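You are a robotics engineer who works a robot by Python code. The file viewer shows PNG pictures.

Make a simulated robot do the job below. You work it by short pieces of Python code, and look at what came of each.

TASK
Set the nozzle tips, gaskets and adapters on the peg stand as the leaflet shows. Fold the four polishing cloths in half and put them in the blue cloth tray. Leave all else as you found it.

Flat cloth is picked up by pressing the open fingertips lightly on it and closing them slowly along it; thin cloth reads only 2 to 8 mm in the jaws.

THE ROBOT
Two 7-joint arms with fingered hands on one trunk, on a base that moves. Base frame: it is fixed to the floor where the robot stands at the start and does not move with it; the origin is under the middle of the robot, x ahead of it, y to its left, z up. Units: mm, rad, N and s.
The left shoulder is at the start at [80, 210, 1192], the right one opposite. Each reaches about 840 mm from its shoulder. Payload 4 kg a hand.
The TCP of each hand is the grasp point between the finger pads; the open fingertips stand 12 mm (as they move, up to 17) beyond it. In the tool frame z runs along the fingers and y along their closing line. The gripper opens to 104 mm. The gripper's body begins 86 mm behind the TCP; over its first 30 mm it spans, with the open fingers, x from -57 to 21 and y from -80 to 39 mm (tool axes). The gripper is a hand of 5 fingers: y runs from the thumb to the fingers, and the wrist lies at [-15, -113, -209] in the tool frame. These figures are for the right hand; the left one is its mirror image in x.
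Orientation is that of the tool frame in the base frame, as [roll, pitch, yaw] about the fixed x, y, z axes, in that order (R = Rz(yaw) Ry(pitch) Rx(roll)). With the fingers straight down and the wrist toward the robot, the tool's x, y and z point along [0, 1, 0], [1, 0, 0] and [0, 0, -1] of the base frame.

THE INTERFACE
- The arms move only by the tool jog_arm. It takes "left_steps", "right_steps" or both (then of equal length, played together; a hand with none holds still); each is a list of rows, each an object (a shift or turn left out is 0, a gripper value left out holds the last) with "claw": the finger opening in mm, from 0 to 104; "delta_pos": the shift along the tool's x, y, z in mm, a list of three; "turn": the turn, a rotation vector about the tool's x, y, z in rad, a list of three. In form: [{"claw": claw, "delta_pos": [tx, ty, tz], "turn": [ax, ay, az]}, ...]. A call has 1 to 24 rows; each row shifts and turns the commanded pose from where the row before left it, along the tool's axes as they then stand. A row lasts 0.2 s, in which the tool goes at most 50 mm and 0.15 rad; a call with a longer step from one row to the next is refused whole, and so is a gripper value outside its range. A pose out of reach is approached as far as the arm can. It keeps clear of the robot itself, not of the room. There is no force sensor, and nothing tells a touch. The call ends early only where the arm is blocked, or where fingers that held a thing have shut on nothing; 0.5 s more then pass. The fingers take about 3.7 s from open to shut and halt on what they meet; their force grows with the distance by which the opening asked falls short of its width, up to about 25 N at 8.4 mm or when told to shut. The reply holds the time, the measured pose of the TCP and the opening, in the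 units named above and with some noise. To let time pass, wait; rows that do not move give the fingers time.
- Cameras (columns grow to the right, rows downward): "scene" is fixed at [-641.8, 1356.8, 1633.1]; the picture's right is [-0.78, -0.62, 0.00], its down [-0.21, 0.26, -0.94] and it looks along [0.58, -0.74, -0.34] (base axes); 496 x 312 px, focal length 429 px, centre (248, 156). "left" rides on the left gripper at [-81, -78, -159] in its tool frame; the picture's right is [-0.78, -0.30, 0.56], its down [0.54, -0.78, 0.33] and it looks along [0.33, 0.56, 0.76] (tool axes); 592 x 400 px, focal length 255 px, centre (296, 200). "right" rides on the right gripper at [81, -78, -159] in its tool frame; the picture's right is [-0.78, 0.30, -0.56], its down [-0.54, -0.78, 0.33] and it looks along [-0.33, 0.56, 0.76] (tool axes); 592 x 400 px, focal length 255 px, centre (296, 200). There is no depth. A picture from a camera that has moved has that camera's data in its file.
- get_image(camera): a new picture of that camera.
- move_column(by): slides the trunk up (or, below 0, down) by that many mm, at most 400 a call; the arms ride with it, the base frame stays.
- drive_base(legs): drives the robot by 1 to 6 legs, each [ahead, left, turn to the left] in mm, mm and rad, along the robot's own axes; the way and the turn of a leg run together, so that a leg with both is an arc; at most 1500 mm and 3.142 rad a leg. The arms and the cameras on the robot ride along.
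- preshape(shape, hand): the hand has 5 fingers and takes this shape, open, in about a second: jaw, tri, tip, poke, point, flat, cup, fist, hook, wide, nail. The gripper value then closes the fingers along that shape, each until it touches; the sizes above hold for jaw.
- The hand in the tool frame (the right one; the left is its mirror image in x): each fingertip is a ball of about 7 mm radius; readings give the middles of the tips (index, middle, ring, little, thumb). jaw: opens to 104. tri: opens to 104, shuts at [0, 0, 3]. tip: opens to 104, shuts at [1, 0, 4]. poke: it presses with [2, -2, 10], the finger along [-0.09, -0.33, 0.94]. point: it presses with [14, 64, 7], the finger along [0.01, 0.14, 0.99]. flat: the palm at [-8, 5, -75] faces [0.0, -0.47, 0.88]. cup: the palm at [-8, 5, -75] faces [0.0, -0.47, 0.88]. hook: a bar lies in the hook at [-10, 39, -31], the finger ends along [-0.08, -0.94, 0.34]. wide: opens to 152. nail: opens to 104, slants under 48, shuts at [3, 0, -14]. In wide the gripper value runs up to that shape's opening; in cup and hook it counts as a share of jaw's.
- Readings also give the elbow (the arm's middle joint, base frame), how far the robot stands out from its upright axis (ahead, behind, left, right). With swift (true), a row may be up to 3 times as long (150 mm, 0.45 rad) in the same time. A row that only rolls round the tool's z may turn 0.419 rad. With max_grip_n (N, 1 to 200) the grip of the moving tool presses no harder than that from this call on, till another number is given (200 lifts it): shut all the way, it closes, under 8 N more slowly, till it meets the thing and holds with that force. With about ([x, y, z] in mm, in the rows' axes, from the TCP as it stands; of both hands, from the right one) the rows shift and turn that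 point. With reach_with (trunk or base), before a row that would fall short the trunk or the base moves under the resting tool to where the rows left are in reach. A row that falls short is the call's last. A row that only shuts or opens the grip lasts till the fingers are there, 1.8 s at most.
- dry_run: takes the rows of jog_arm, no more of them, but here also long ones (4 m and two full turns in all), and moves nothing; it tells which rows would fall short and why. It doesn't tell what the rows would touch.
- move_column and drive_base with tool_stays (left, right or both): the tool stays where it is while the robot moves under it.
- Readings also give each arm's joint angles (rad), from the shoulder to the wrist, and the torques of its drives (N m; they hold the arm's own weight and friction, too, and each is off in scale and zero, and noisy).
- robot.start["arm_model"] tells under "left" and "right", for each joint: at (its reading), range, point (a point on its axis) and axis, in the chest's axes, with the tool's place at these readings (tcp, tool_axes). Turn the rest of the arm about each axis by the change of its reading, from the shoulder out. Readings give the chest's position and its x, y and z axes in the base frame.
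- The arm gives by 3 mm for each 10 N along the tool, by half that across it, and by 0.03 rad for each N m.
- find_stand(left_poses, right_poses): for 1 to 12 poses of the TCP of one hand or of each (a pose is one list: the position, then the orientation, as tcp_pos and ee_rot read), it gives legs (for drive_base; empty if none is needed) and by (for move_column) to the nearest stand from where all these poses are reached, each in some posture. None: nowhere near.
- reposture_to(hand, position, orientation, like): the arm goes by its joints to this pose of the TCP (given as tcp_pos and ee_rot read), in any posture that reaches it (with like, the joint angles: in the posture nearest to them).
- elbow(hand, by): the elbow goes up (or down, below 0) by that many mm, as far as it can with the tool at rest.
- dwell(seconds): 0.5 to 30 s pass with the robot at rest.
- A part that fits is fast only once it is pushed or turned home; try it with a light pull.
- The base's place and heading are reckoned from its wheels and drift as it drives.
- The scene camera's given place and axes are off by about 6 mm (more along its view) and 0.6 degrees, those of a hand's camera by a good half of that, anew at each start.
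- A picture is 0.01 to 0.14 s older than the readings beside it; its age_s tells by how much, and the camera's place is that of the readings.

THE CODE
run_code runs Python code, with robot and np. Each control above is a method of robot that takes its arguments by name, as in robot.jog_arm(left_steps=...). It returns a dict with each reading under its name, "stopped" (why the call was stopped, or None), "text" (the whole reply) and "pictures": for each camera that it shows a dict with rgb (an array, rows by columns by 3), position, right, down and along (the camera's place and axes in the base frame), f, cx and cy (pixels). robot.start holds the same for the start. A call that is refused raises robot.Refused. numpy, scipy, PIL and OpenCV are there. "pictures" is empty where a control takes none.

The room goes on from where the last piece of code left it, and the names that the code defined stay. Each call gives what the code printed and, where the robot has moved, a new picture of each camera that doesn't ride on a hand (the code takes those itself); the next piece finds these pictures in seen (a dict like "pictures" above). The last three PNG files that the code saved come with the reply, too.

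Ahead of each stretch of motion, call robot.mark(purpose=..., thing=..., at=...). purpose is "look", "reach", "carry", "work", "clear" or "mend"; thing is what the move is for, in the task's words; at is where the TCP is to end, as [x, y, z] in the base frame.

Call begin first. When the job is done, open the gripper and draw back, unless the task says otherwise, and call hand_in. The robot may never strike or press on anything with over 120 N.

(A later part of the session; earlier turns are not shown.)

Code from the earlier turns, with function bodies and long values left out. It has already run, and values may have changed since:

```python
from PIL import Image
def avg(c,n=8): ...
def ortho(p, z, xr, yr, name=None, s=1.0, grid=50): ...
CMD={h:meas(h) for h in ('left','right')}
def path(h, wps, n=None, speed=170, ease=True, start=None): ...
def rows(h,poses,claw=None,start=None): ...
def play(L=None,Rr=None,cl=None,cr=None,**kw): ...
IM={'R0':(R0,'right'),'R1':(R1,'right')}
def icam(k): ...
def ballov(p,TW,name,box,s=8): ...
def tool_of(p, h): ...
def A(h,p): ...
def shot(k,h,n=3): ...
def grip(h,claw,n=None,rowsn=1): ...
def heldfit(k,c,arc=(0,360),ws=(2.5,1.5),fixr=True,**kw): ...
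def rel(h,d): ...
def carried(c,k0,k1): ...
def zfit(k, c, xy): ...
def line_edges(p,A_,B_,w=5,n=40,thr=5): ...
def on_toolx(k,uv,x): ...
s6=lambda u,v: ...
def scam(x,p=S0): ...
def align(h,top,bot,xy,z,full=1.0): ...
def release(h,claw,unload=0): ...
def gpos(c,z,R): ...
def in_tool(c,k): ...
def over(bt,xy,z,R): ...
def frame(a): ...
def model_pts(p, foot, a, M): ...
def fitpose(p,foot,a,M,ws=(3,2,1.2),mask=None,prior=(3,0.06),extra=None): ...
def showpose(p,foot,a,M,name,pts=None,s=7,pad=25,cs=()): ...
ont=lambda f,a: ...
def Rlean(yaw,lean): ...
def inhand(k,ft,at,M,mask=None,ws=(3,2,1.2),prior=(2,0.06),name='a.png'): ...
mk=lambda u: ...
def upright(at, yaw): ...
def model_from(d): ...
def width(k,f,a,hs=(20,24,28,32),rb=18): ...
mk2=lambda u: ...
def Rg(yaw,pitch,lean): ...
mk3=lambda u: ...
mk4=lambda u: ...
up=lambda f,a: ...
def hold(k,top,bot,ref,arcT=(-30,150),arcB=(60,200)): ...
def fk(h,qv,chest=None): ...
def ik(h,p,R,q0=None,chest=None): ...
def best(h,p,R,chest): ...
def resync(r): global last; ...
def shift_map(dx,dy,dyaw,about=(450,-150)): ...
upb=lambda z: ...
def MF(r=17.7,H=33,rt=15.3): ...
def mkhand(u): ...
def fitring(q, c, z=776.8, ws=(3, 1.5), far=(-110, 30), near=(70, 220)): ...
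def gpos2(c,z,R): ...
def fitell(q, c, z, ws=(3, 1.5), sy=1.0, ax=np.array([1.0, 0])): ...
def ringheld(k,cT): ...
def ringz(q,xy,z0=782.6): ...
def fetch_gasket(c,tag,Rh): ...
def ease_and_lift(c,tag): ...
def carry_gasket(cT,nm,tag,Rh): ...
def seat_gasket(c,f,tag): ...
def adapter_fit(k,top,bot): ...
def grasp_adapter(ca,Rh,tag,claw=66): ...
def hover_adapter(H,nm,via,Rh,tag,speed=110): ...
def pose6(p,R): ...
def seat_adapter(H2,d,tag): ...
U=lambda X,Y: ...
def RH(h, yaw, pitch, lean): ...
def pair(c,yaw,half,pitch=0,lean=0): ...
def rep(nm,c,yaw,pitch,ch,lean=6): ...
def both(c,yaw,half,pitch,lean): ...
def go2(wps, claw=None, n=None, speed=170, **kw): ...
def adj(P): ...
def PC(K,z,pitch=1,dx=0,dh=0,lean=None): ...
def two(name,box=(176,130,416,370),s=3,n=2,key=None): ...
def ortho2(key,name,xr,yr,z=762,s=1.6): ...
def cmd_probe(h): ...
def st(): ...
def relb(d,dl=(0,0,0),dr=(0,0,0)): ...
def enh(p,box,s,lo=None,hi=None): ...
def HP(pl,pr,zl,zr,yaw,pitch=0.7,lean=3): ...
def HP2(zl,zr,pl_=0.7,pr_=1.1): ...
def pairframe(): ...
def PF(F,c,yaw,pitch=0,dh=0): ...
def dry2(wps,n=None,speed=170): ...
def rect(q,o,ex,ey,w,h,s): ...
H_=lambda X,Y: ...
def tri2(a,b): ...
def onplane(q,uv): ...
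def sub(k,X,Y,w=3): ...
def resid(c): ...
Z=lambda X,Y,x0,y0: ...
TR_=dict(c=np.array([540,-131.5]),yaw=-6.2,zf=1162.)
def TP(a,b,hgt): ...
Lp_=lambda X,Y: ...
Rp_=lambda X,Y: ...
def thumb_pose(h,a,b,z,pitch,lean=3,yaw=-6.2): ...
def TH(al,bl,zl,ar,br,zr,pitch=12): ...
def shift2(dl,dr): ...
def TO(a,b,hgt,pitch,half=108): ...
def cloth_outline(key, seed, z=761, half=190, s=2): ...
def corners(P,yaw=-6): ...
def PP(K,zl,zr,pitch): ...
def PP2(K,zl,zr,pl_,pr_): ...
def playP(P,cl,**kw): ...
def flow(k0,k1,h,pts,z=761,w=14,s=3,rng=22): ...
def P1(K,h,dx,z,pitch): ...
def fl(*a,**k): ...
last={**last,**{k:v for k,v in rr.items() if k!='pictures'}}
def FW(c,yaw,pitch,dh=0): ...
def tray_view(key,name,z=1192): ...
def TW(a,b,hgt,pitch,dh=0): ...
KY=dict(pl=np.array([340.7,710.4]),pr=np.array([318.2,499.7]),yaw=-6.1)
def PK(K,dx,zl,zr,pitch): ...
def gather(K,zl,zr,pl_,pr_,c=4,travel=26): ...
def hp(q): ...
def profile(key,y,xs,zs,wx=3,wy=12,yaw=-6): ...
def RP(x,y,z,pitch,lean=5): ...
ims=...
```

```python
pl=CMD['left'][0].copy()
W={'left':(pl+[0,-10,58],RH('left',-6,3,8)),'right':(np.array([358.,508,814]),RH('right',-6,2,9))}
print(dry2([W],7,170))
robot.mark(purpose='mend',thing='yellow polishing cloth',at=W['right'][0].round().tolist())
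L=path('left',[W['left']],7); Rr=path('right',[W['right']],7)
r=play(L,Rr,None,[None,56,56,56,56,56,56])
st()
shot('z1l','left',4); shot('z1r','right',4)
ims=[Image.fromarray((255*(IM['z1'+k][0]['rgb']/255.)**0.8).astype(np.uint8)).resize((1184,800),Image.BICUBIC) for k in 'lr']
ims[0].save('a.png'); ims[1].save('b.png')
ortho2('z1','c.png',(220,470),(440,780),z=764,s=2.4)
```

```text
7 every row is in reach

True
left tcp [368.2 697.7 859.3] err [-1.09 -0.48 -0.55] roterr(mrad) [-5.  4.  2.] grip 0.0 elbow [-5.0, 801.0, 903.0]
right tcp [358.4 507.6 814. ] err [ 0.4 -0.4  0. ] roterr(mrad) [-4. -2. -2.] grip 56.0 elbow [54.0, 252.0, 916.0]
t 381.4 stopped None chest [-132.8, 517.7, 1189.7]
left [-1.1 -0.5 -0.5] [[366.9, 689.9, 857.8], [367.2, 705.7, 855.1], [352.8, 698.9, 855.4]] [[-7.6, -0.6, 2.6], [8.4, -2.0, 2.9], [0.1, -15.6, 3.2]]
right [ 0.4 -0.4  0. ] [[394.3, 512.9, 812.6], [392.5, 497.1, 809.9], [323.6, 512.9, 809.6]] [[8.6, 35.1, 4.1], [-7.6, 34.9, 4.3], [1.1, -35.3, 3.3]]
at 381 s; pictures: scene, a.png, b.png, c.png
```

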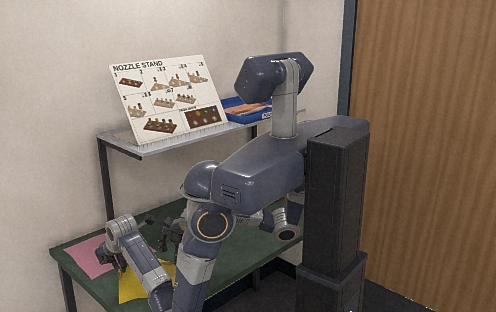

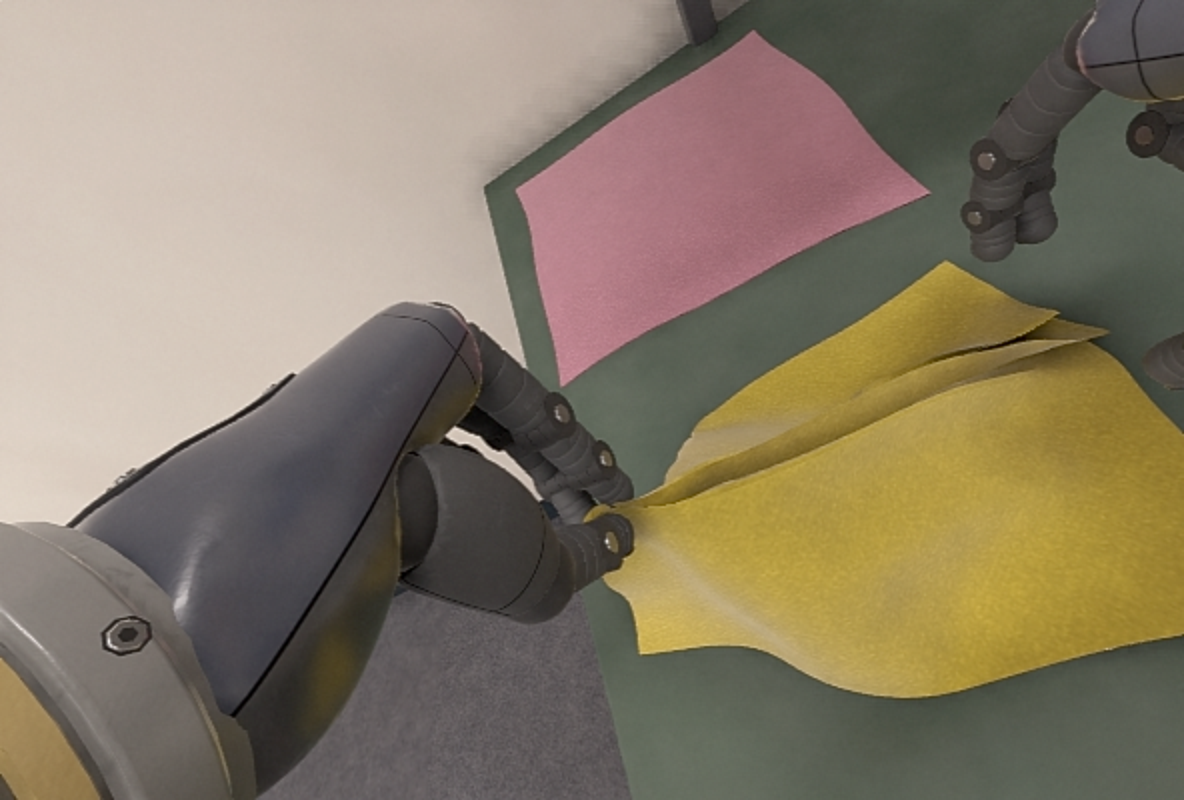

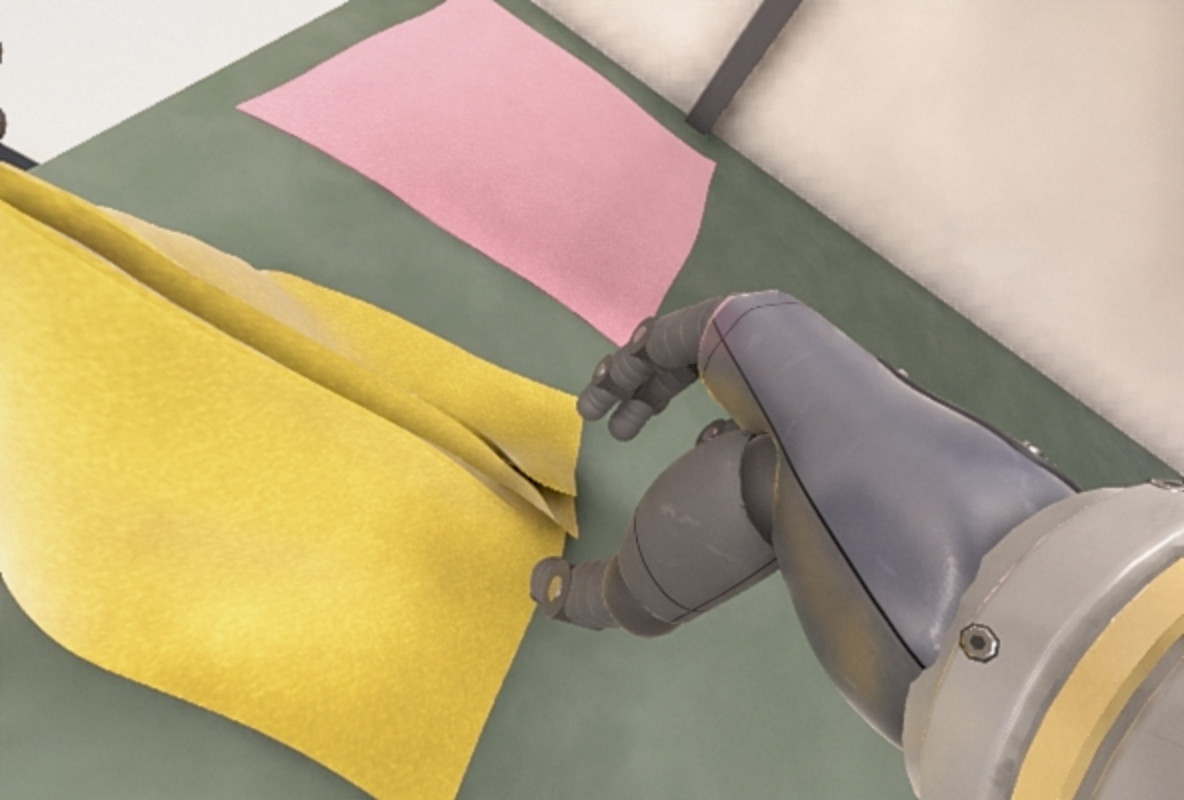

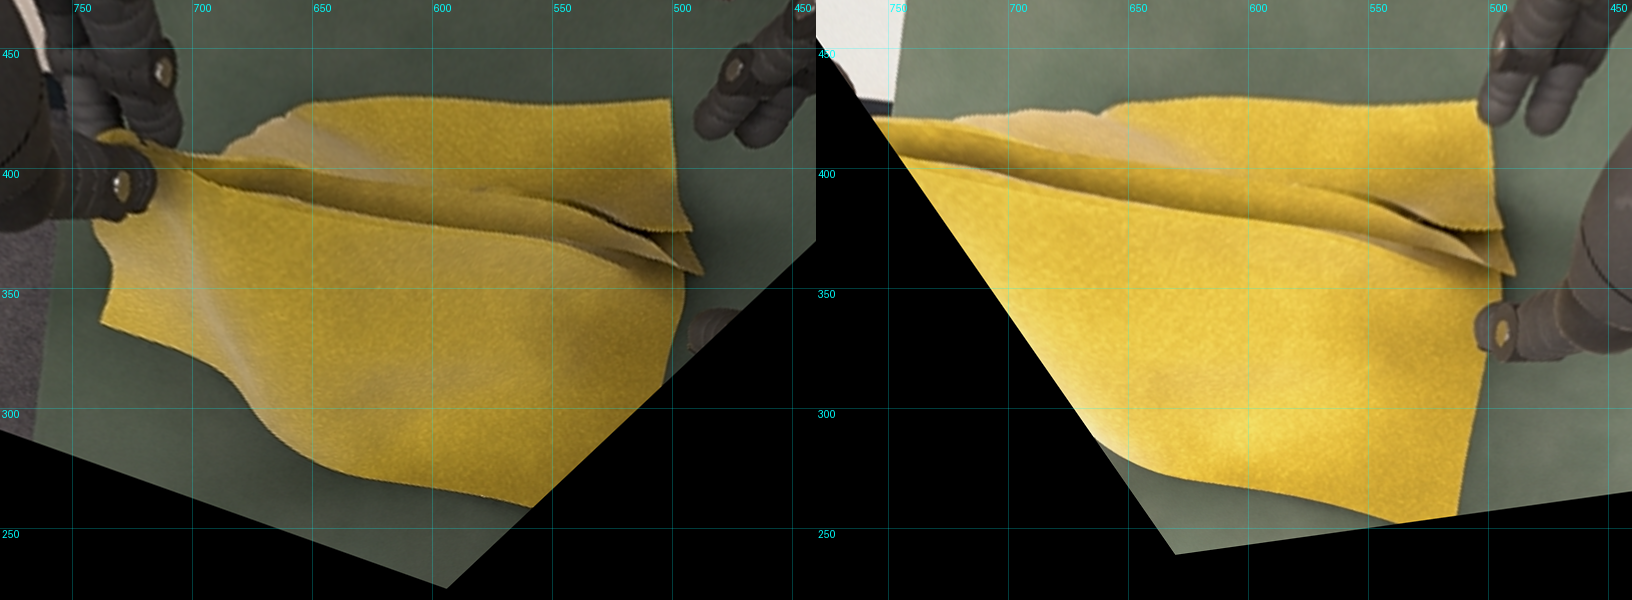

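```python
for y in (512,525,540,555,575):
    print(y,profile('z1',y,np.arange(300,420,5),np.arange(758,825,1.0),wx=3,wy=7,yaw=0))
# edge points zoom
for k,b in (('l',(440,110,592,230)),('r',(190,170,342,290))):
    im=Image.fromarray(IM['z1'+k][0]['rgb'].astype(np.uint8)).crop(b).resize((152*7,120*7),Image.BICUBIC); im.save('zz'+k+'.png')
print(icam('z1l')['position'],icam('z1r')['position'])
```

```text
512 [(300, 761.0, 0.23), (305, 759.0, 0.44), (310, 760.0, 0.72), (315, 761.0, 0.78), (320, 761.0, 0.77), (325, 761.0, 0.59), (330, 791.0, 0.74), (335, 761.0, 0.32), (340, 767.0, 0.33), (345, 769.0, 0.67), (350, 786.0, 0.74), (355, 779.0, 0.97), (360, 779.0, 0.95), (365, 778.0, 0.91), (370, 774.0, 0.84), (375, 768.0, 0.92), (380, 760.0, 0.94), (385, 758.0, 0.53), (390, 808.0, 0.66), (395, 807.0, 0.72), (400, 761.0, 0.79), (405, 761.0, 0.85), (410, 760.0, 0.85), (415, 778.0, 0.84)]
525 [(300, 761.0, 0.85), (305, 761.0, 0.84), (310, 761.0, 0.85), (315, 761.0, 0.84), (320, 762.0, 0.85), (325, 763.0, 0.85), (330, 764.0, 0.81), (335, 765.0, 0.76), (340, 768.0, 0.66), (345, 773.0, 0.61), (350, 792.0, 0.91), (355, 784.0, 0.93), (360, 784.0, 0.95), (365, 783.0, 0.97), (370, 780.0, 0.95), (375, 778.0, 0.96), (380, 774.0, 0.87), (385, 767.0, 0.9), (390, 759.0, 0.67), (395, 762.0, 0.7), (400, 761.0, 0.81), (405, 761.0, 0.88), (410, 760.0, 0.82), (415, 761.0, 0.83)]
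540 [(300, 761.0, 0.76), (305, 763.0, 0.7), (310, 763.0, 0.71), (315, 766.0, 0.63), (320, 767.0, 0.7), (325, 768.0, 0.66), (330, 768.0, 0.61), (335, 769.0, 0.51), (340, 773.0, 0.69), (345, 776.0, 0.73), (350, 791.0, 0.83), (355, 804.0, 0.88), (360, 795.0, 0.93), (365, 788.0, 0.95), (370, 787.0, 0.95), (375, 785.0, 0.96), (380, 780.0, 0.98), (385, 771.0, 0.93), (390, 762.0, 0.87), (395, 762.0, 0.75), (400, 761.0, 0.87), (405, 761.0, 0.84), (410, 760.0, 0.76), (415, 761.0, 0.76)]
555 [(300, 763.0, 0.77), (305, 764.0, 0.75), (310, 768.0, 0.68), (315, 771.0, 0.64), (320, 773.0, 0.52), (325, 774.0, 0.47), (330, 775.0, 0.59), (335, 777.0, 0.64), (340, 778.0, 0.55), (345, 782.0, 0.52), (350, 800.0, 0.78), (355, 793.0, 0.87), (360, 803.0, 0.83), (365, 799.0, 0.92), (370, 794.0, 0.97), (375, 791.0, 0.97), (380, 782.0, 0.95), (385, 773.0, 0.92), (390, 762.0, 0.82), (395, 760.0, 0.8), (400, 761.0, 0.78), (405, 761.0, 0.68), (410, 761.0, 0.75), (415, 761.0, 0.76)]
575 [(300, 765.0, 0.79), (305, 767.0, 0.67), (310, 772.0, 0.54), (315, 777.0, 0.53), (320, 781.0, 0.5), (325, 784.0, 0.6), (330, 786.0, 0.53), (335, 787.0, 0.52), (340, 791.0, 0.4), (345, 824.0, 0.8), (350, 821.0, 0.89), (355, 814.0, 0.93), (360, 804.0, 0.78), (365, 810.0, 0.81), (370, 801.0, 0.79), (375, 798.0, 0.75), (380, 792.0, 0.61), (385, 791.0, 0.34), (390, 759.0, 0.19), (395, 819.0, 0.26), (400, 762.0, 0.62), (405, 762.0, 0.77), (410, 762.0, 0.79), (415, 763.0, 0.85)]
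[ 277.19  648.93 1020.08] [277.25 571.4  979.56]
at 381 s; pictures: zzl.png, zzr.png
```

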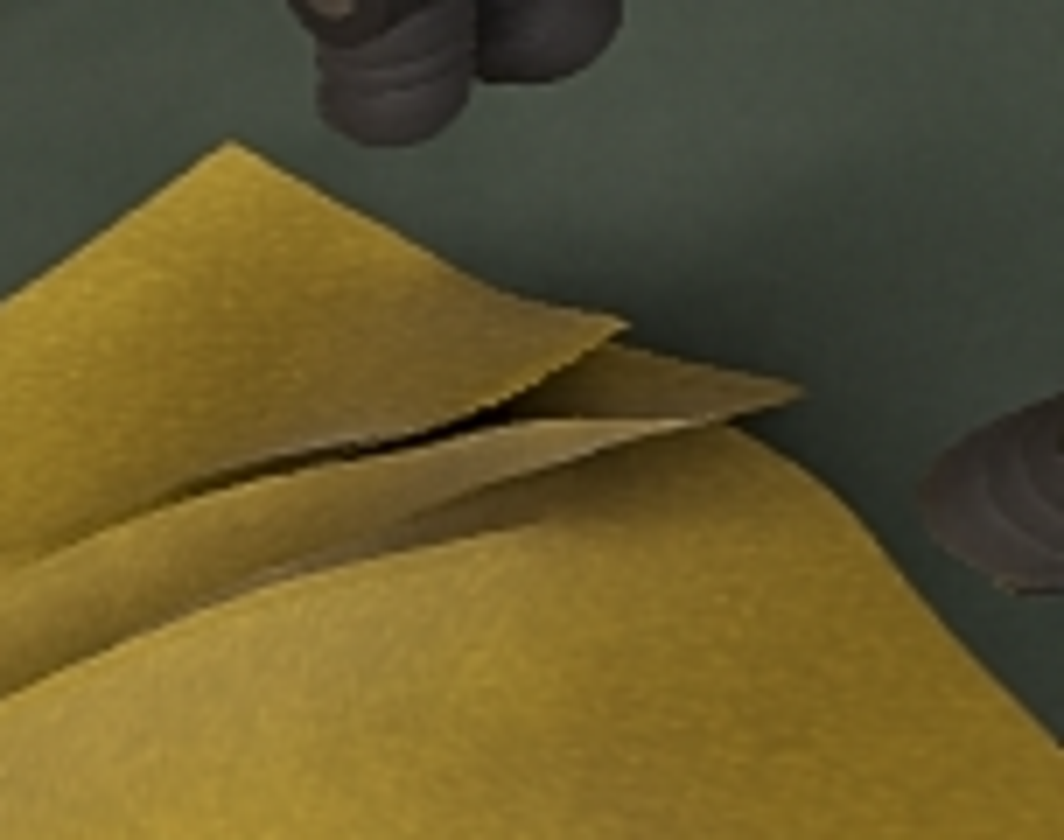

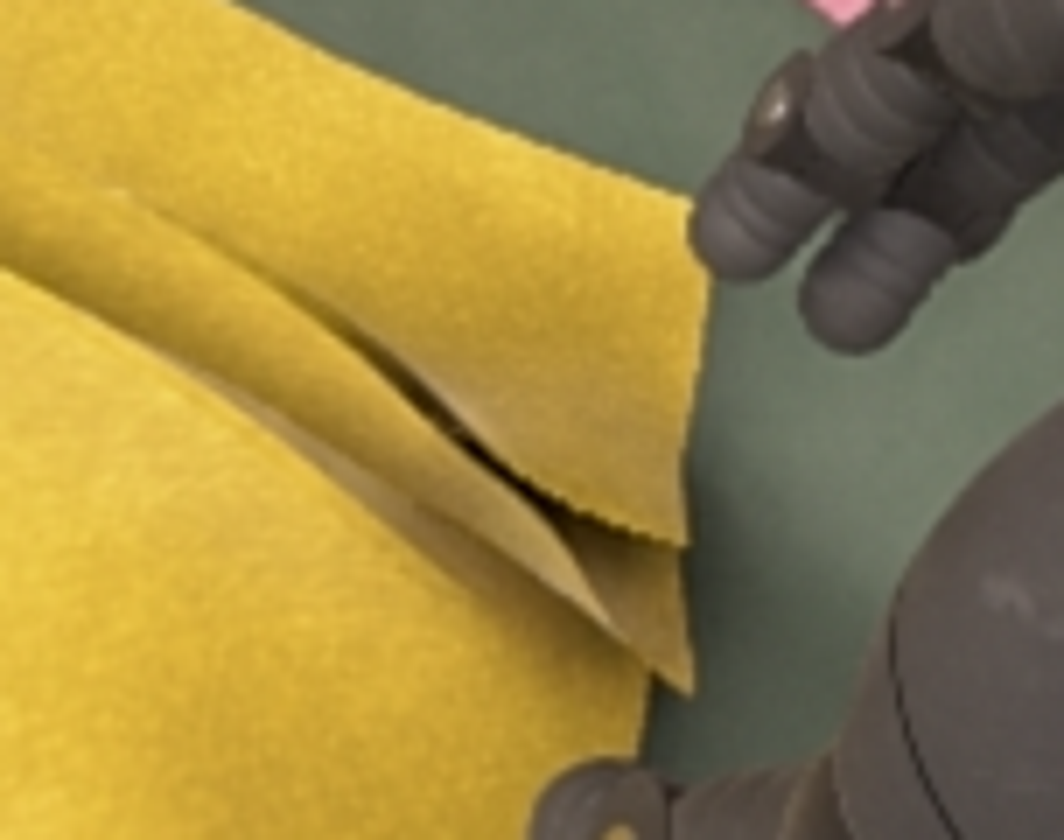

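```python
ql,qr=icam('z1l'),icam('z1r')
def Lp(p): return np.array(p)/7+[440,110]-0.5
def Rp(p): return np.array(p)/7+[190,170]-0.5
for nm,a,b in (('P3',(630,323),(688,547)),('P2',(805,390),(695,697)),('FR',(230,140),(695,203))):
    print(nm,tri2((ql,Lp(a)),(qr,Rp(b))))
def curve(lp,rp):
    lp=np.array(lp,float); t=np.linspace(0,len(lp)-1,200); C=np.stack([np.interp(t,np.arange(len(lp)),lp[:,i]) for i in (0,1)],1)
    for b in rp:
        res=[tri2((ql,Lp(a)),(qr,Rp(b))) for a in C]; e=[np.abs(r_[1]).sum() for r_ in res]; i=int(np.argmin(e))
        print('  ',b,res[i][0].round(1),round(e[i],2))
print('R1'); curve([(0,698),(160,630),(310,577),(450,545),(540,525)],[(0,270),(130,345),(260,425),(400,535),(470,590)])
print('R2'); curve([(0,570),(140,515),(300,468),(450,435),(530,420),(690,420),(805,390)],[(0,170),(130,195),(250,265),(340,335),(450,440),(550,520),(610,620)])
print('R3'); curve([(630,323),(510,395),(400,435),(250,470),(160,500)],[(688,547),(600,520),(520,480),(420,380),(330,315)])
```

```text
P3 (array([370.69, 496.97, 773.12]), [array([-0.1, -0.1]), array([-0.1,  0.1])])
P2 (array([353.83, 490.  , 768.99]), [array([0.2, 0.3]), array([ 0.2, -0.3])])
FR (array([422.42, 507.01, 773.68]), [array([0.2, 0.8]), array([ 0.6, -0.6])])
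R1
   (0, 270) [355.7 585.6 810.1] 0.0
   (130, 345) [359.6 571.7 795.9] 0.0
   (260, 425) [379.6 551.5 741.2] 0.4
   (400, 535) [358.5 533.9 774.2] 0.0
   (470, 590) [359.2 521.1 762.9] 0.0
R2
   (0, 170) [320.1 580.3 897.6] 0.0
   (130, 195) [372.4 577.9 803. ] 0.0
   (250, 265) [371.8 563.5 798.9] 0.9
   (340, 335) [392.1 546.4 751.3] 0.0
   (450, 440) [359.7 536.9 801.9] 0.0
   (550, 520) [367.8 515.8 772.6] 0.0
   (610, 620) [355.8 506.6 778.1] 0.0
R3
   (688, 547) [370.7 497.  773.1] 0.4
   (600, 520) [373.5 507.2 765.4] 0.0
   (520, 480) [376.9 518.3 762. ] 1.6
   (420, 380) [342.  549.8 848.7] 0.0
   (330, 315) [335.1 560.2 867. ] 0.0
at 381 s; pictures: none, as the robot has not moved
```

```python
print(last['right_fingertips'])
W=[(np.array([364.,534,806]),RH('right',-4,2,14)),(np.array([367.,543,779]),RH('right',-3,2,16))]
ps=path('right',W,7)
print(robot.dry_run(right_steps=rows('right',ps))['text'][:200])
robot.mark(purpose='reach',thing='yellow polishing cloth',at=[367,543,779])
r=play(None,ps)
st()
shot('z2l','left',3); shot('z2r','right',3)
ims=[Image.fromarray((255*(IM['z2'+k][0]['rgb']/255.)**0.8).astype(np.uint8)).resize((1184,800),Image.BICUBIC) for k in 'lr']
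ims[0].save('a.png'); ims[1].save('b.png')
```

```text
[[8.6, 35.1, 4.1], [-7.6, 34.9, 4.3], [-25.2, -6.8, -54.6], [-36.9, -7.9, -61.7], [1.1, -35.3, 3.3]]
every row is in reach
right fingertips at the last pose, as now bent (base frame): [[402.0, 551.0, 779.0], [401.0, 534.0, 774.0], [356.0, 504.0, 824.0], [354.0, 491.0, 828.0], [331.0, 545.0, 775.0]]
right tcp [367.2 542.5 779.2] err [ 0.2 -0.5  0.2] roterr(mrad) [-3.  4. -0.] grip 56.0 elbow [46.1, 257.0, 912.0]
t 383.0 stopped None chest [-132.8, 517.7, 1189.7]
left [-1.  -0.5 -0.4] [[367.0, 689.9, 857.9], [367.3, 705.7, 855.2], [352.9, 698.9, 855.4]] [[-7.6, -0.6, 2.6], [8.4, -2.0, 2.9], [0.1, -15.6, 3.2]]
right [ 0.2 -0.5  0.2] [[402.8, 550.0, 778.7], [401.9, 534.5, 774.1], [332.2, 546.3, 775.2]] [[8.6, 35.1, 4.1], [-7.6, 34.9, 4.3], [1.1, -35.3, 3.3]]
at 383 s; pictures: scene, a.png, b.png
```

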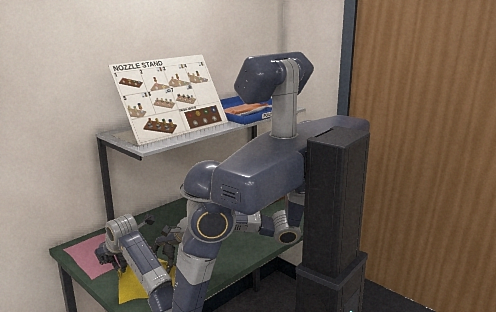

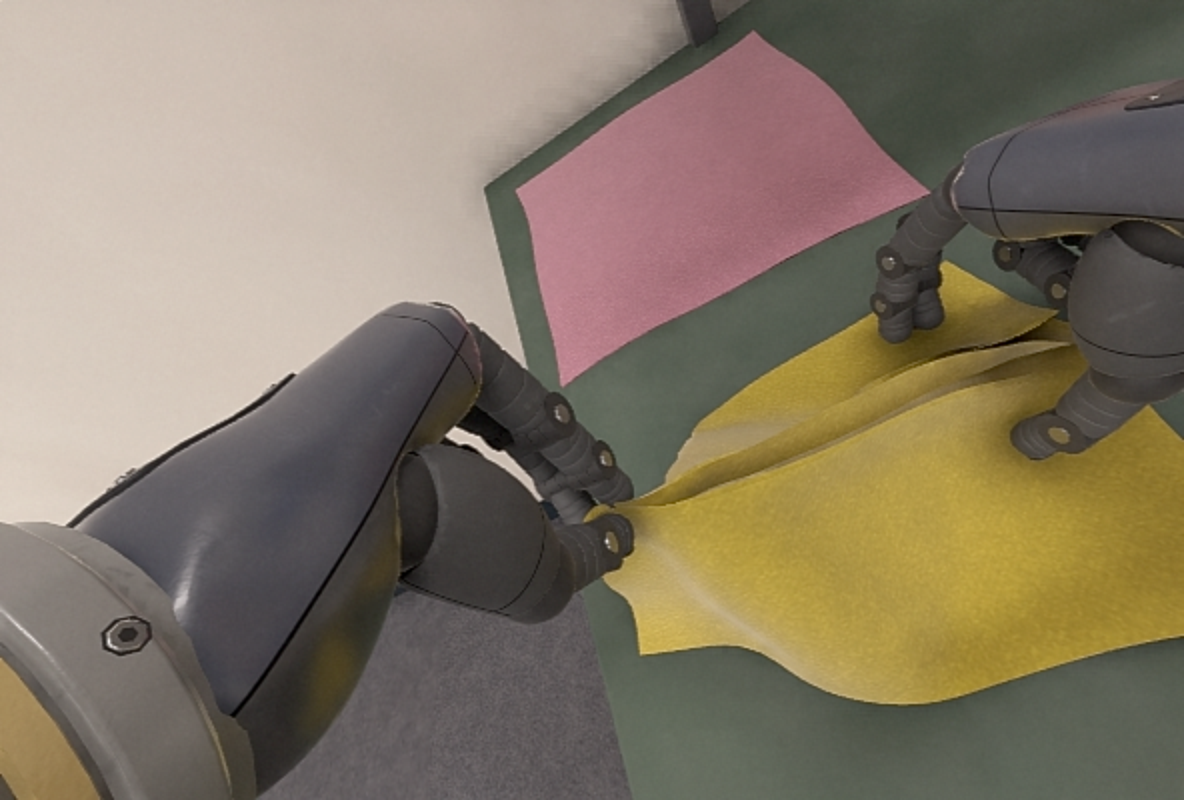

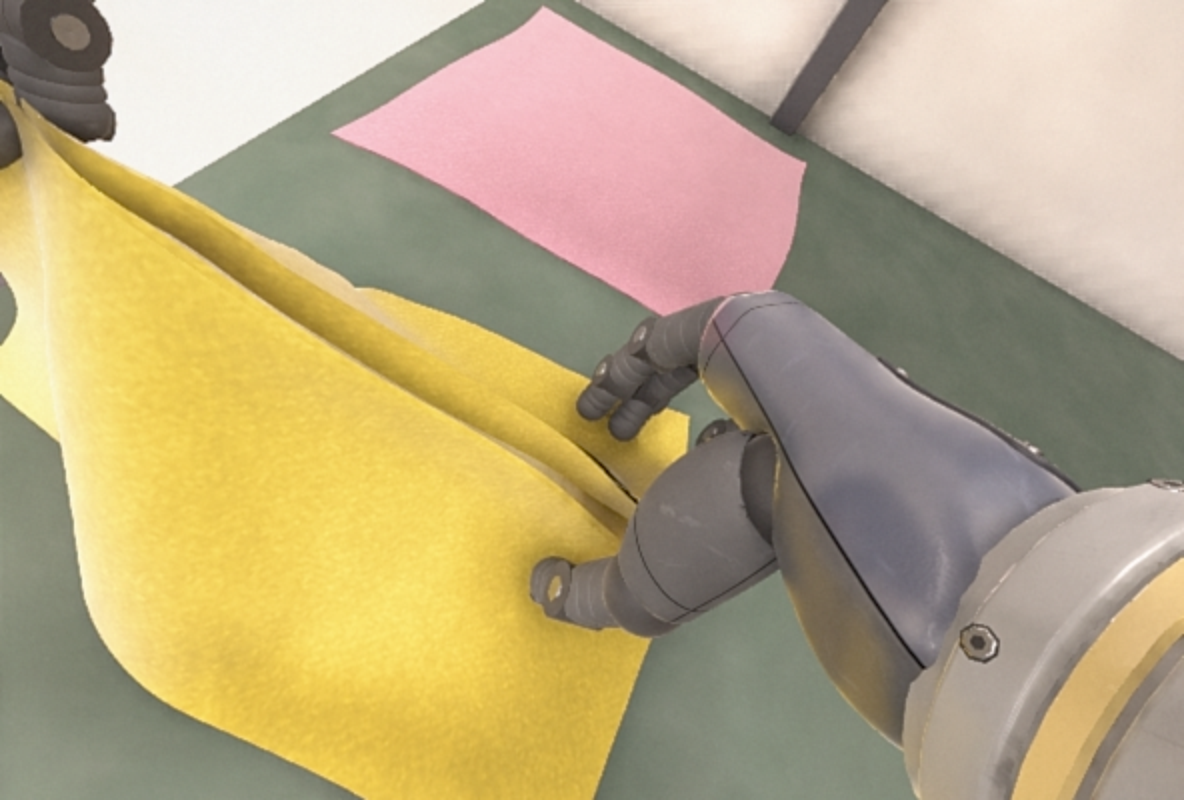

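```python
for y in (535,548,562):
    print(y,profile('z2',y,np.arange(340,400,4),np.arange(758,825,1.0),wx=3,wy=7,yaw=0))
print(icam('z2l')['position'],icam('z2r')['position'])
ims=[]
for z in (772,780,788,796):
    a=ortho(icam('z2l'),z,(320,420),(500,600),None,4,grid=20); b=ortho(icam('z2r'),z,(320,420),(500,600),None,4,grid=20); ims.append((a,b))
I=Image.new('RGB',(1600,800))
for i,(a,b) in enumerate(ims): I.paste(a,(400*i,0)); I.paste(b,(400*i,400))
I.save('a.png')
```

```text
535 [(340, 806.0, 0.25), (344, 766.0, 0.41), (348, 790.0, 0.61), (352, 781.0, 0.84), (356, 778.0, 0.88), (360, 772.0, 0.93), (364, 786.0, 0.94), (368, 780.0, 0.96), (372, 784.0, 0.94), (376, 783.0, 0.96), (380, 779.0, 0.97), (384, 774.0, 0.93), (388, 768.0, 0.83), (392, 762.0, 0.71), (396, 772.0, 0.86)]
548 [(340, 773.0, 0.81), (344, 807.0, 0.63), (348, 796.0, 0.73), (352, 789.0, 0.87), (356, 807.0, 0.84), (360, 802.0, 0.96), (364, 797.0, 0.96), (368, 790.0, 0.97), (372, 792.0, 0.95), (376, 792.0, 0.91), (380, 788.0, 0.91), (384, 782.0, 0.85), (388, 775.0, 0.87), (392, 768.0, 0.82), (396, 763.0, 0.71)]
562 [(340, 777.0, 0.52), (344, 814.0, 0.53), (348, 807.0, 0.58), (352, 799.0, 0.8), (356, 815.0, 0.81), (360, 808.0, 0.8), (364, 802.0, 0.86), (368, 800.0, 0.94), (372, 800.0, 0.94), (376, 796.0, 0.77), (380, 819.0, 0.46), (384, 788.0, 0.48), (388, 779.0, 0.66), (392, 783.0, 0.69), (396, 779.0, 0.67)]
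[ 277.19  649.03 1020.18] [282.31 580.95 950.53]
at 383 s; pictures: a.png
```

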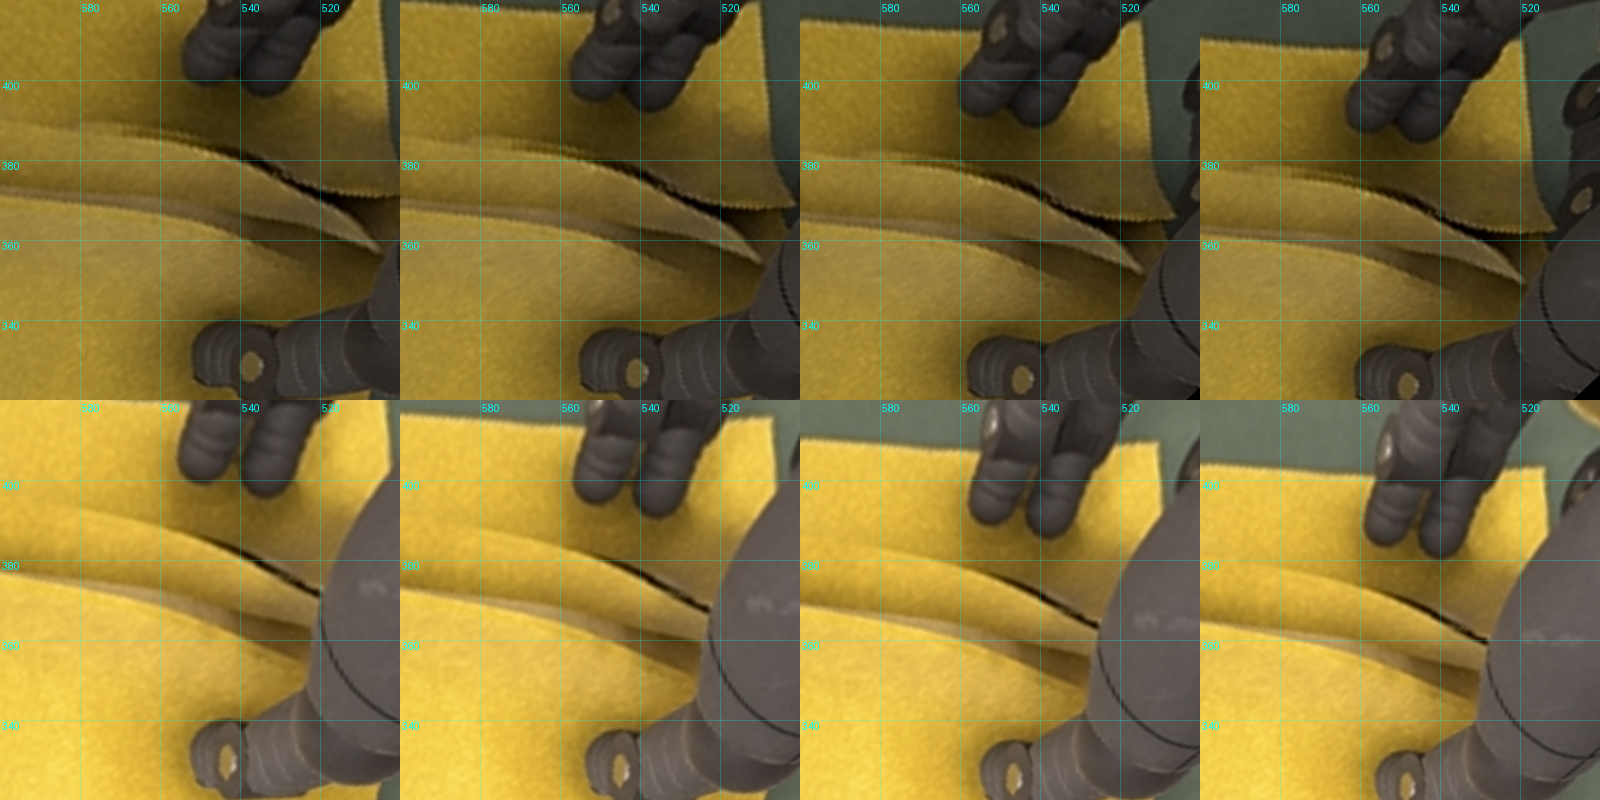

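```python
robot.mark(purpose='reach',thing='yellow polishing cloth',at=[369,543,778])
p,R=CMD['right']
ps=[(p+np.array([2.5,0,-1.2])*min(1,(i+1)/4),R) for i in range(5)]
r=play(None,ps+[ps[-1]],None,[0]*6,max_grip_n=13)
st()
two('a.png',key='z3')
```

```text
right tcp [369.5 542.3 778.2] err [ 0.  -0.7  0.4] roterr(mrad) [-3.  2.  0.] grip 0.0 elbow [47.0, 257.0, 912.0]
t 387.3 stopped None chest [-133.1, 517.8, 1189.7]
left [-1.  -0.4 -0.4] [[367.0, 690.0, 857.9], [367.3, 705.8, 855.2], [352.9, 699.0, 855.4]] [[-7.6, -0.6, 2.6], [8.4, -2.0, 2.9], [0.1, -15.6, 3.2]]
right [ 0.  -0.7  0.4] [[373.6, 552.8, 776.6], [373.5, 533.6, 770.8], [358.5, 543.3, 773.3]] [[9.8, 3.5, 4.6], [-10.2, 4.2, 4.9], [-0.8, -11.2, 4.5]]
at 387 s; pictures: scene, a.png
```

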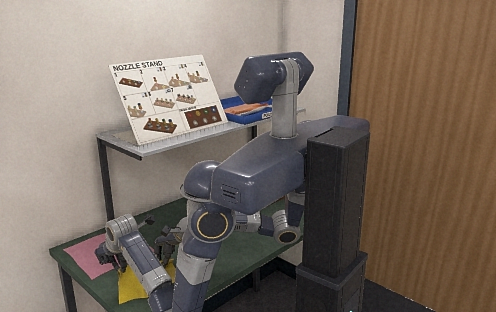

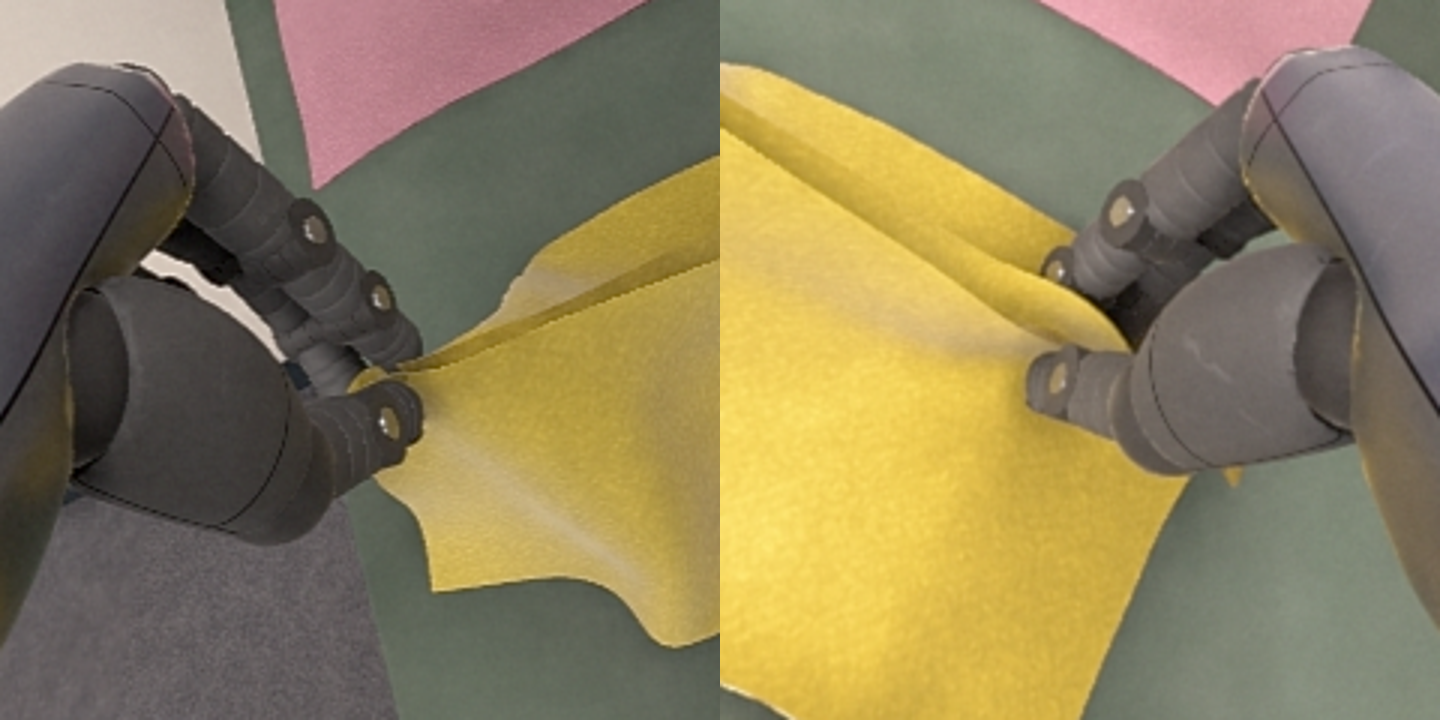

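```python
Wm={'left':(np.array([364.,698,876]),RH('left',-4,4,9)),'right':(np.array([364.,530,832]),RH('right',-3,4,13))}
We=pair([352,612,915],-2,87.5,8,10)
print(np.linalg.norm(Wm['left'][0]-Wm['right'][0]),np.linalg.norm(CMD['left'][0]-CMD['right'][0]))
print(dry2([Wm,We],9,170))
robot.mark(purpose='work',thing='yellow polishing cloth',at=We['right'][0].round().tolist())
r=go2([Wm,We],None,9)
st()
shot('z4l','left',3); shot('z4r','right',3)
ims=[Image.fromarray((255*(IM['z4'+k][0]['rgb']/255.)**0.8).astype(np.uint8)).resize((1184,800),Image.BICUBIC) for k in 'lr']
ims[0].save('a.png'); ims[1].save('b.png')
```

```text
173.6663467687393 175.53603958690366
9 every row is in reach

True
left tcp [353.8 699.  914.4] err [-1.25 -0.45 -0.6 ] roterr(mrad) [ 0.  3. -4.] grip 0.0 elbow [-7.0, 798.0, 902.0]
right tcp [349.  523.9 915.3] err [ 0.05 -0.65  0.3 ] roterr(mrad) [ 0. -2.  0.] grip 0.0 elbow [95.0, 251.0, 936.0]
t 389.6 stopped None chest [-132.9, 517.8, 1189.7]
left [-1.3 -0.4 -0.6] [[353.1, 691.1, 913.1], [352.7, 706.8, 909.9], [340.5, 698.9, 909.9]] [[-7.6, -0.6, 2.6], [8.4, -2.0, 2.9], [-0.1, -13.8, 2.7]]
right [ 0.1 -0.7  0.3] [[353.2, 534.2, 913.0], [353.8, 514.5, 909.4], [339.5, 523.5, 910.2]] [[9.8, 3.5, 4.6], [-10.2, 4.2, 4.9], [-1.4, -10.1, 3.5]]
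at 390 s; pictures: scene, a.png, b.png
```

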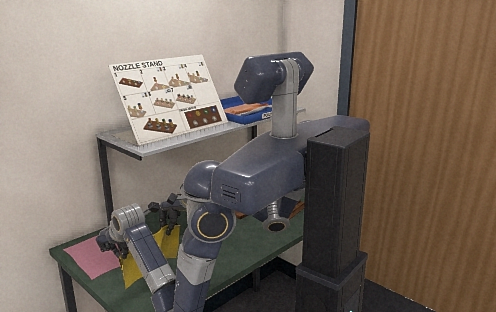

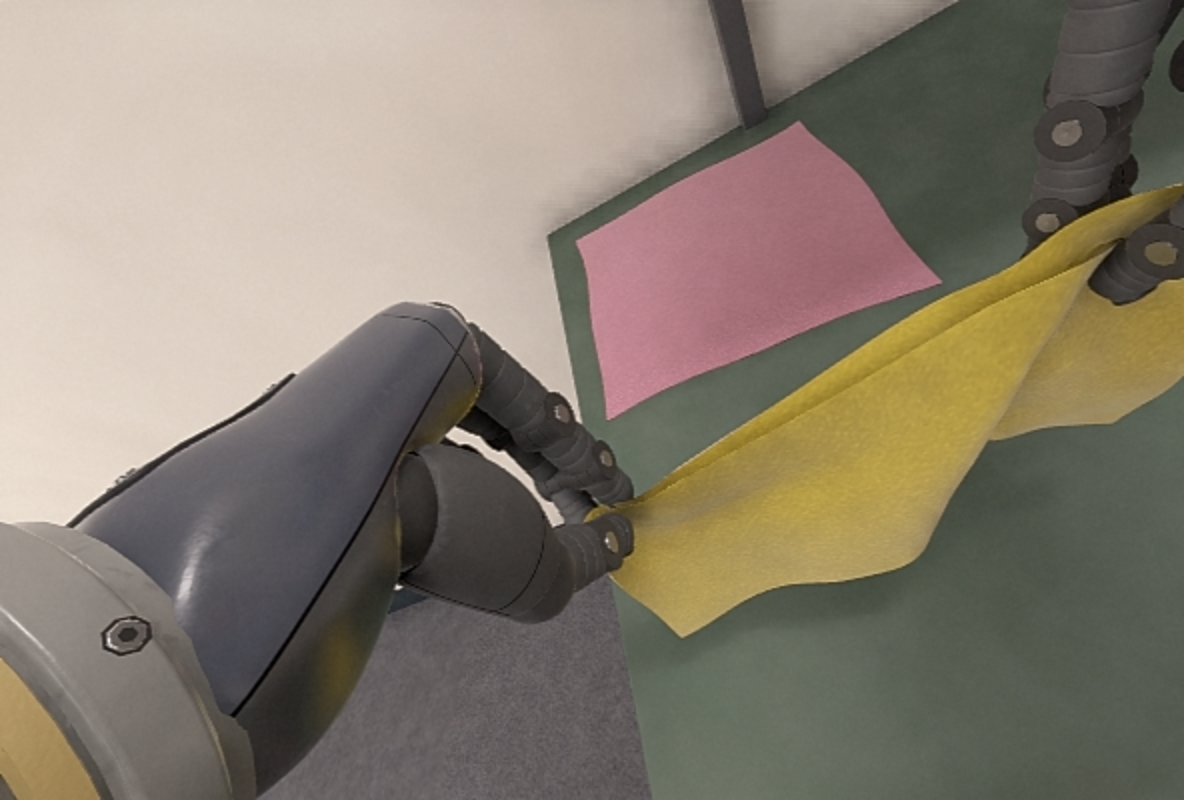

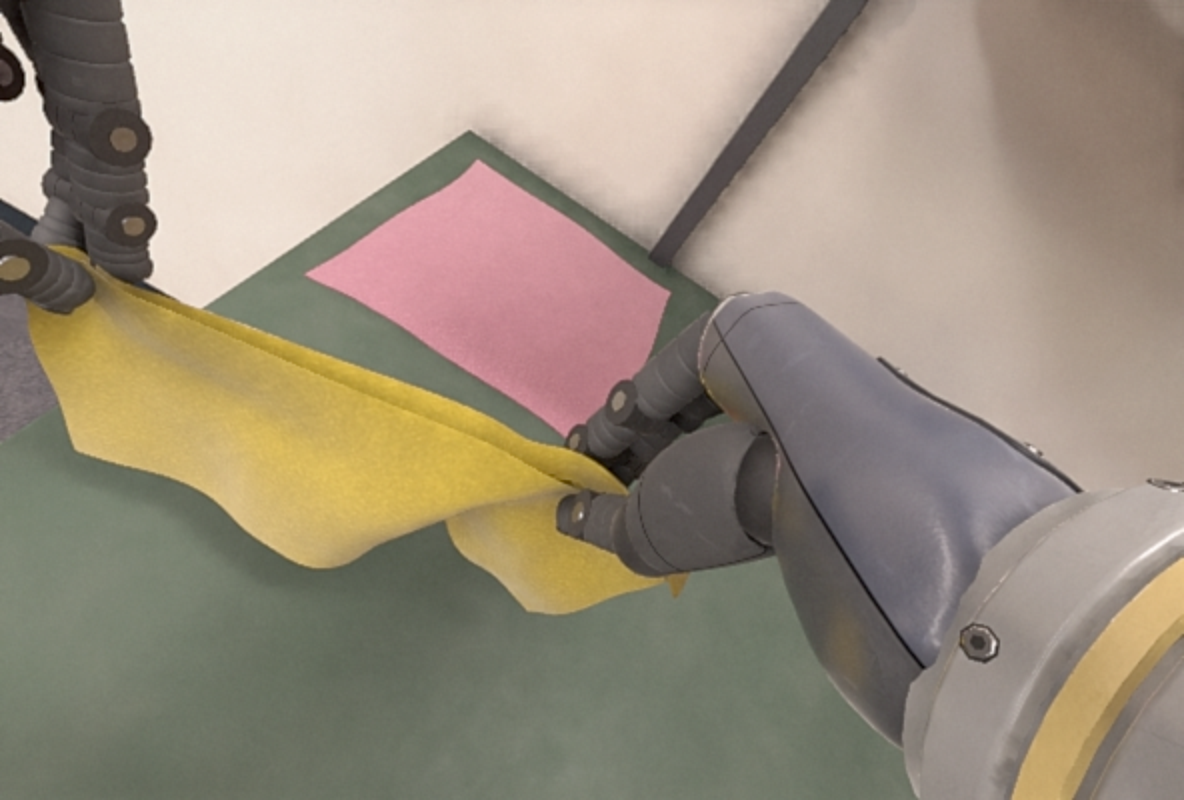

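```python
ql,qr=icam('z4l'),icam('z4r')
for nm,a,b in (('NL',(683,637),(77,450)),('bulge',(920,555),(325,568)),('NR',(1115,423),(530,611)),('k',(990,440),(447,520))):
    print(nm,tri2((ql,np.array(a)/2-.25),(qr,np.array(b)/2-.25)))
p=avg('scene',8)
Image.fromarray(p['rgb'].astype(np.uint8)).crop((90,190,210,300)).resize((1200,1100),Image.BICUBIC).save('a.png')
print(TR_)
```

```text
NL (array([328.28, 712.66, 807.49]), [array([-0.1, -0.2]), array([-0.2,  0.2])])
bulge (array([317.33, 600.62, 811.55]), [array([-0.3, -0.5]), array([-0.3,  0.4])])
NR (array([336.01, 498.94, 799.81]), [array([-0.3, -0.3]), array([-0.1,  0.3])])
k (array([334.46, 563.84, 860.17]), [array([-2.7, -5.4]), array([-3.1,  4.4])])
{'c': array([ 536. , -135.5]), 'yaw': -6.2, 'zf': 1162.0}
at 390 s; pictures: a.png
```

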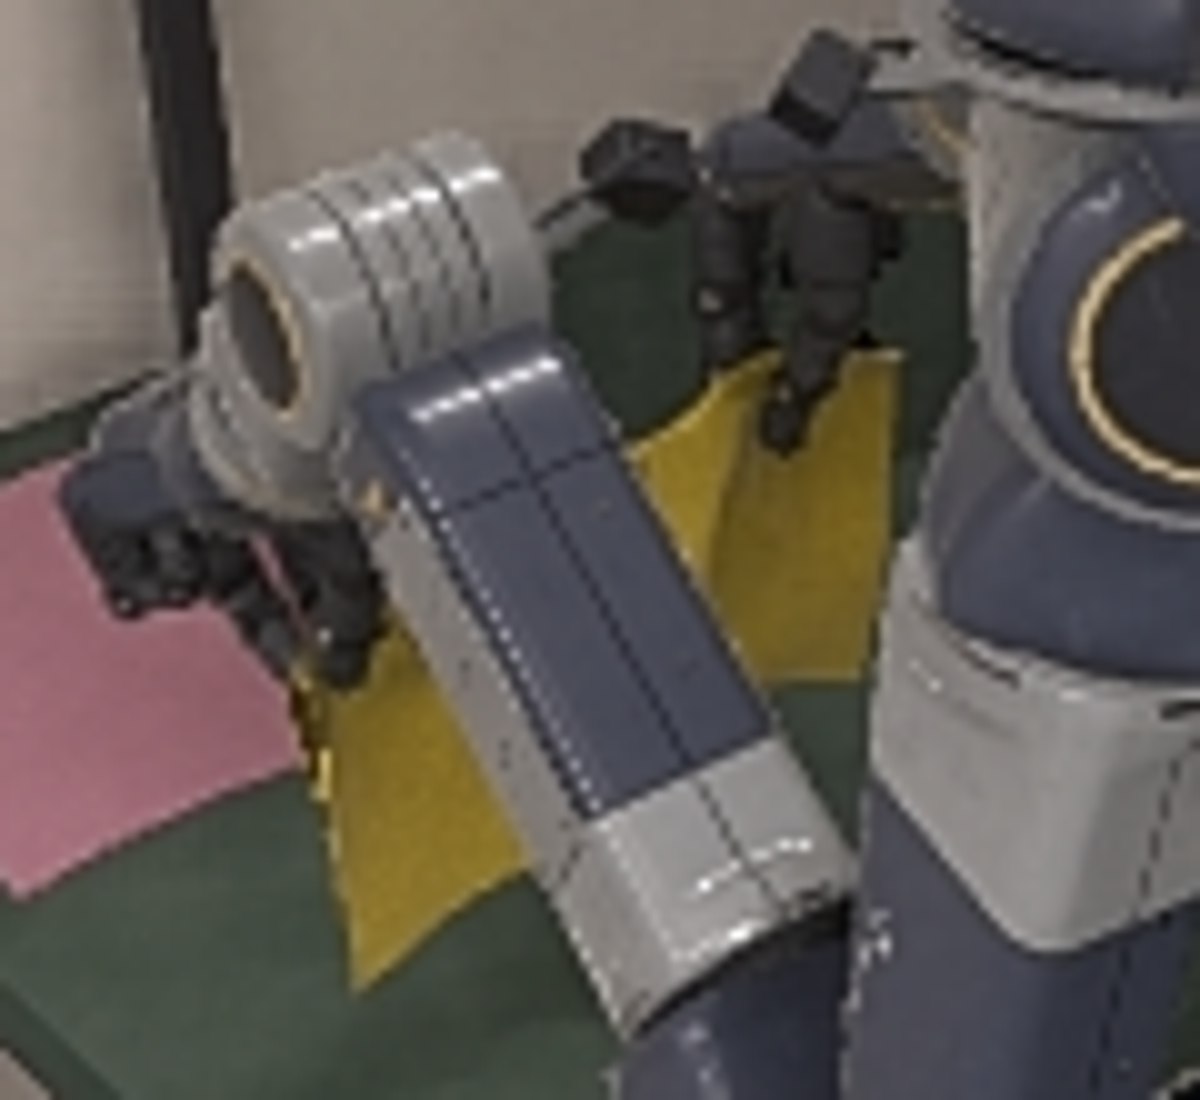

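```python
F=pairframe(); F['p0']=8; print(F['yaw'],F['c'])
W=[FW([335,585,990],-3,12,1),FW([322,545,1050],-4,15,1.5)]
print(dry2(W,None,190))
robot.mark(purpose='carry',thing='yellow polishing cloth',at=W[-1]['right'][0].round().tolist())
r=go2(W,None,None,190)
st()
two('a.png',box=(0,40,420,400),s=1.8,key='z5')
```

```text
-1.9999999999999996 [352. 612. 915.]
6 every row is in reach

True
left tcp [ 327.1  633.  1049.8] err [-1.11 -0.78 -0.2 ] roterr(mrad) [-1.  2. -2.] grip 0.0 elbow [106.0, 835.0, 959.0]
right tcp [ 316.1  455.2 1050. ] err [ 0.31 -1.02  0.  ] roterr(mrad) [-1. -2.  2.] grip 0.0 elbow [143.0, 235.0, 977.0]
t 392.0 stopped None chest [-132.7, 517.6, 1189.2]
left [-1.1 -0.8 -0.2] [[326.3, 625.1, 1048.5], [326.8, 640.8, 1045.1], [314.4, 633.3, 1043.7]] [[-7.6, -0.6, 2.6], [8.4, -2.0, 2.9], [-0.1, -13.8, 2.7]]
right [ 0.3 -1.   0. ] [[320.9, 465.3, 1048.2], [321.2, 445.6, 1044.7], [307.3, 455.0, 1043.8]] [[9.8, 3.5, 4.6], [-10.2, 4.2, 4.9], [-1.4, -10.1, 3.5]]
at 393 s; pictures: scene, a.png
```

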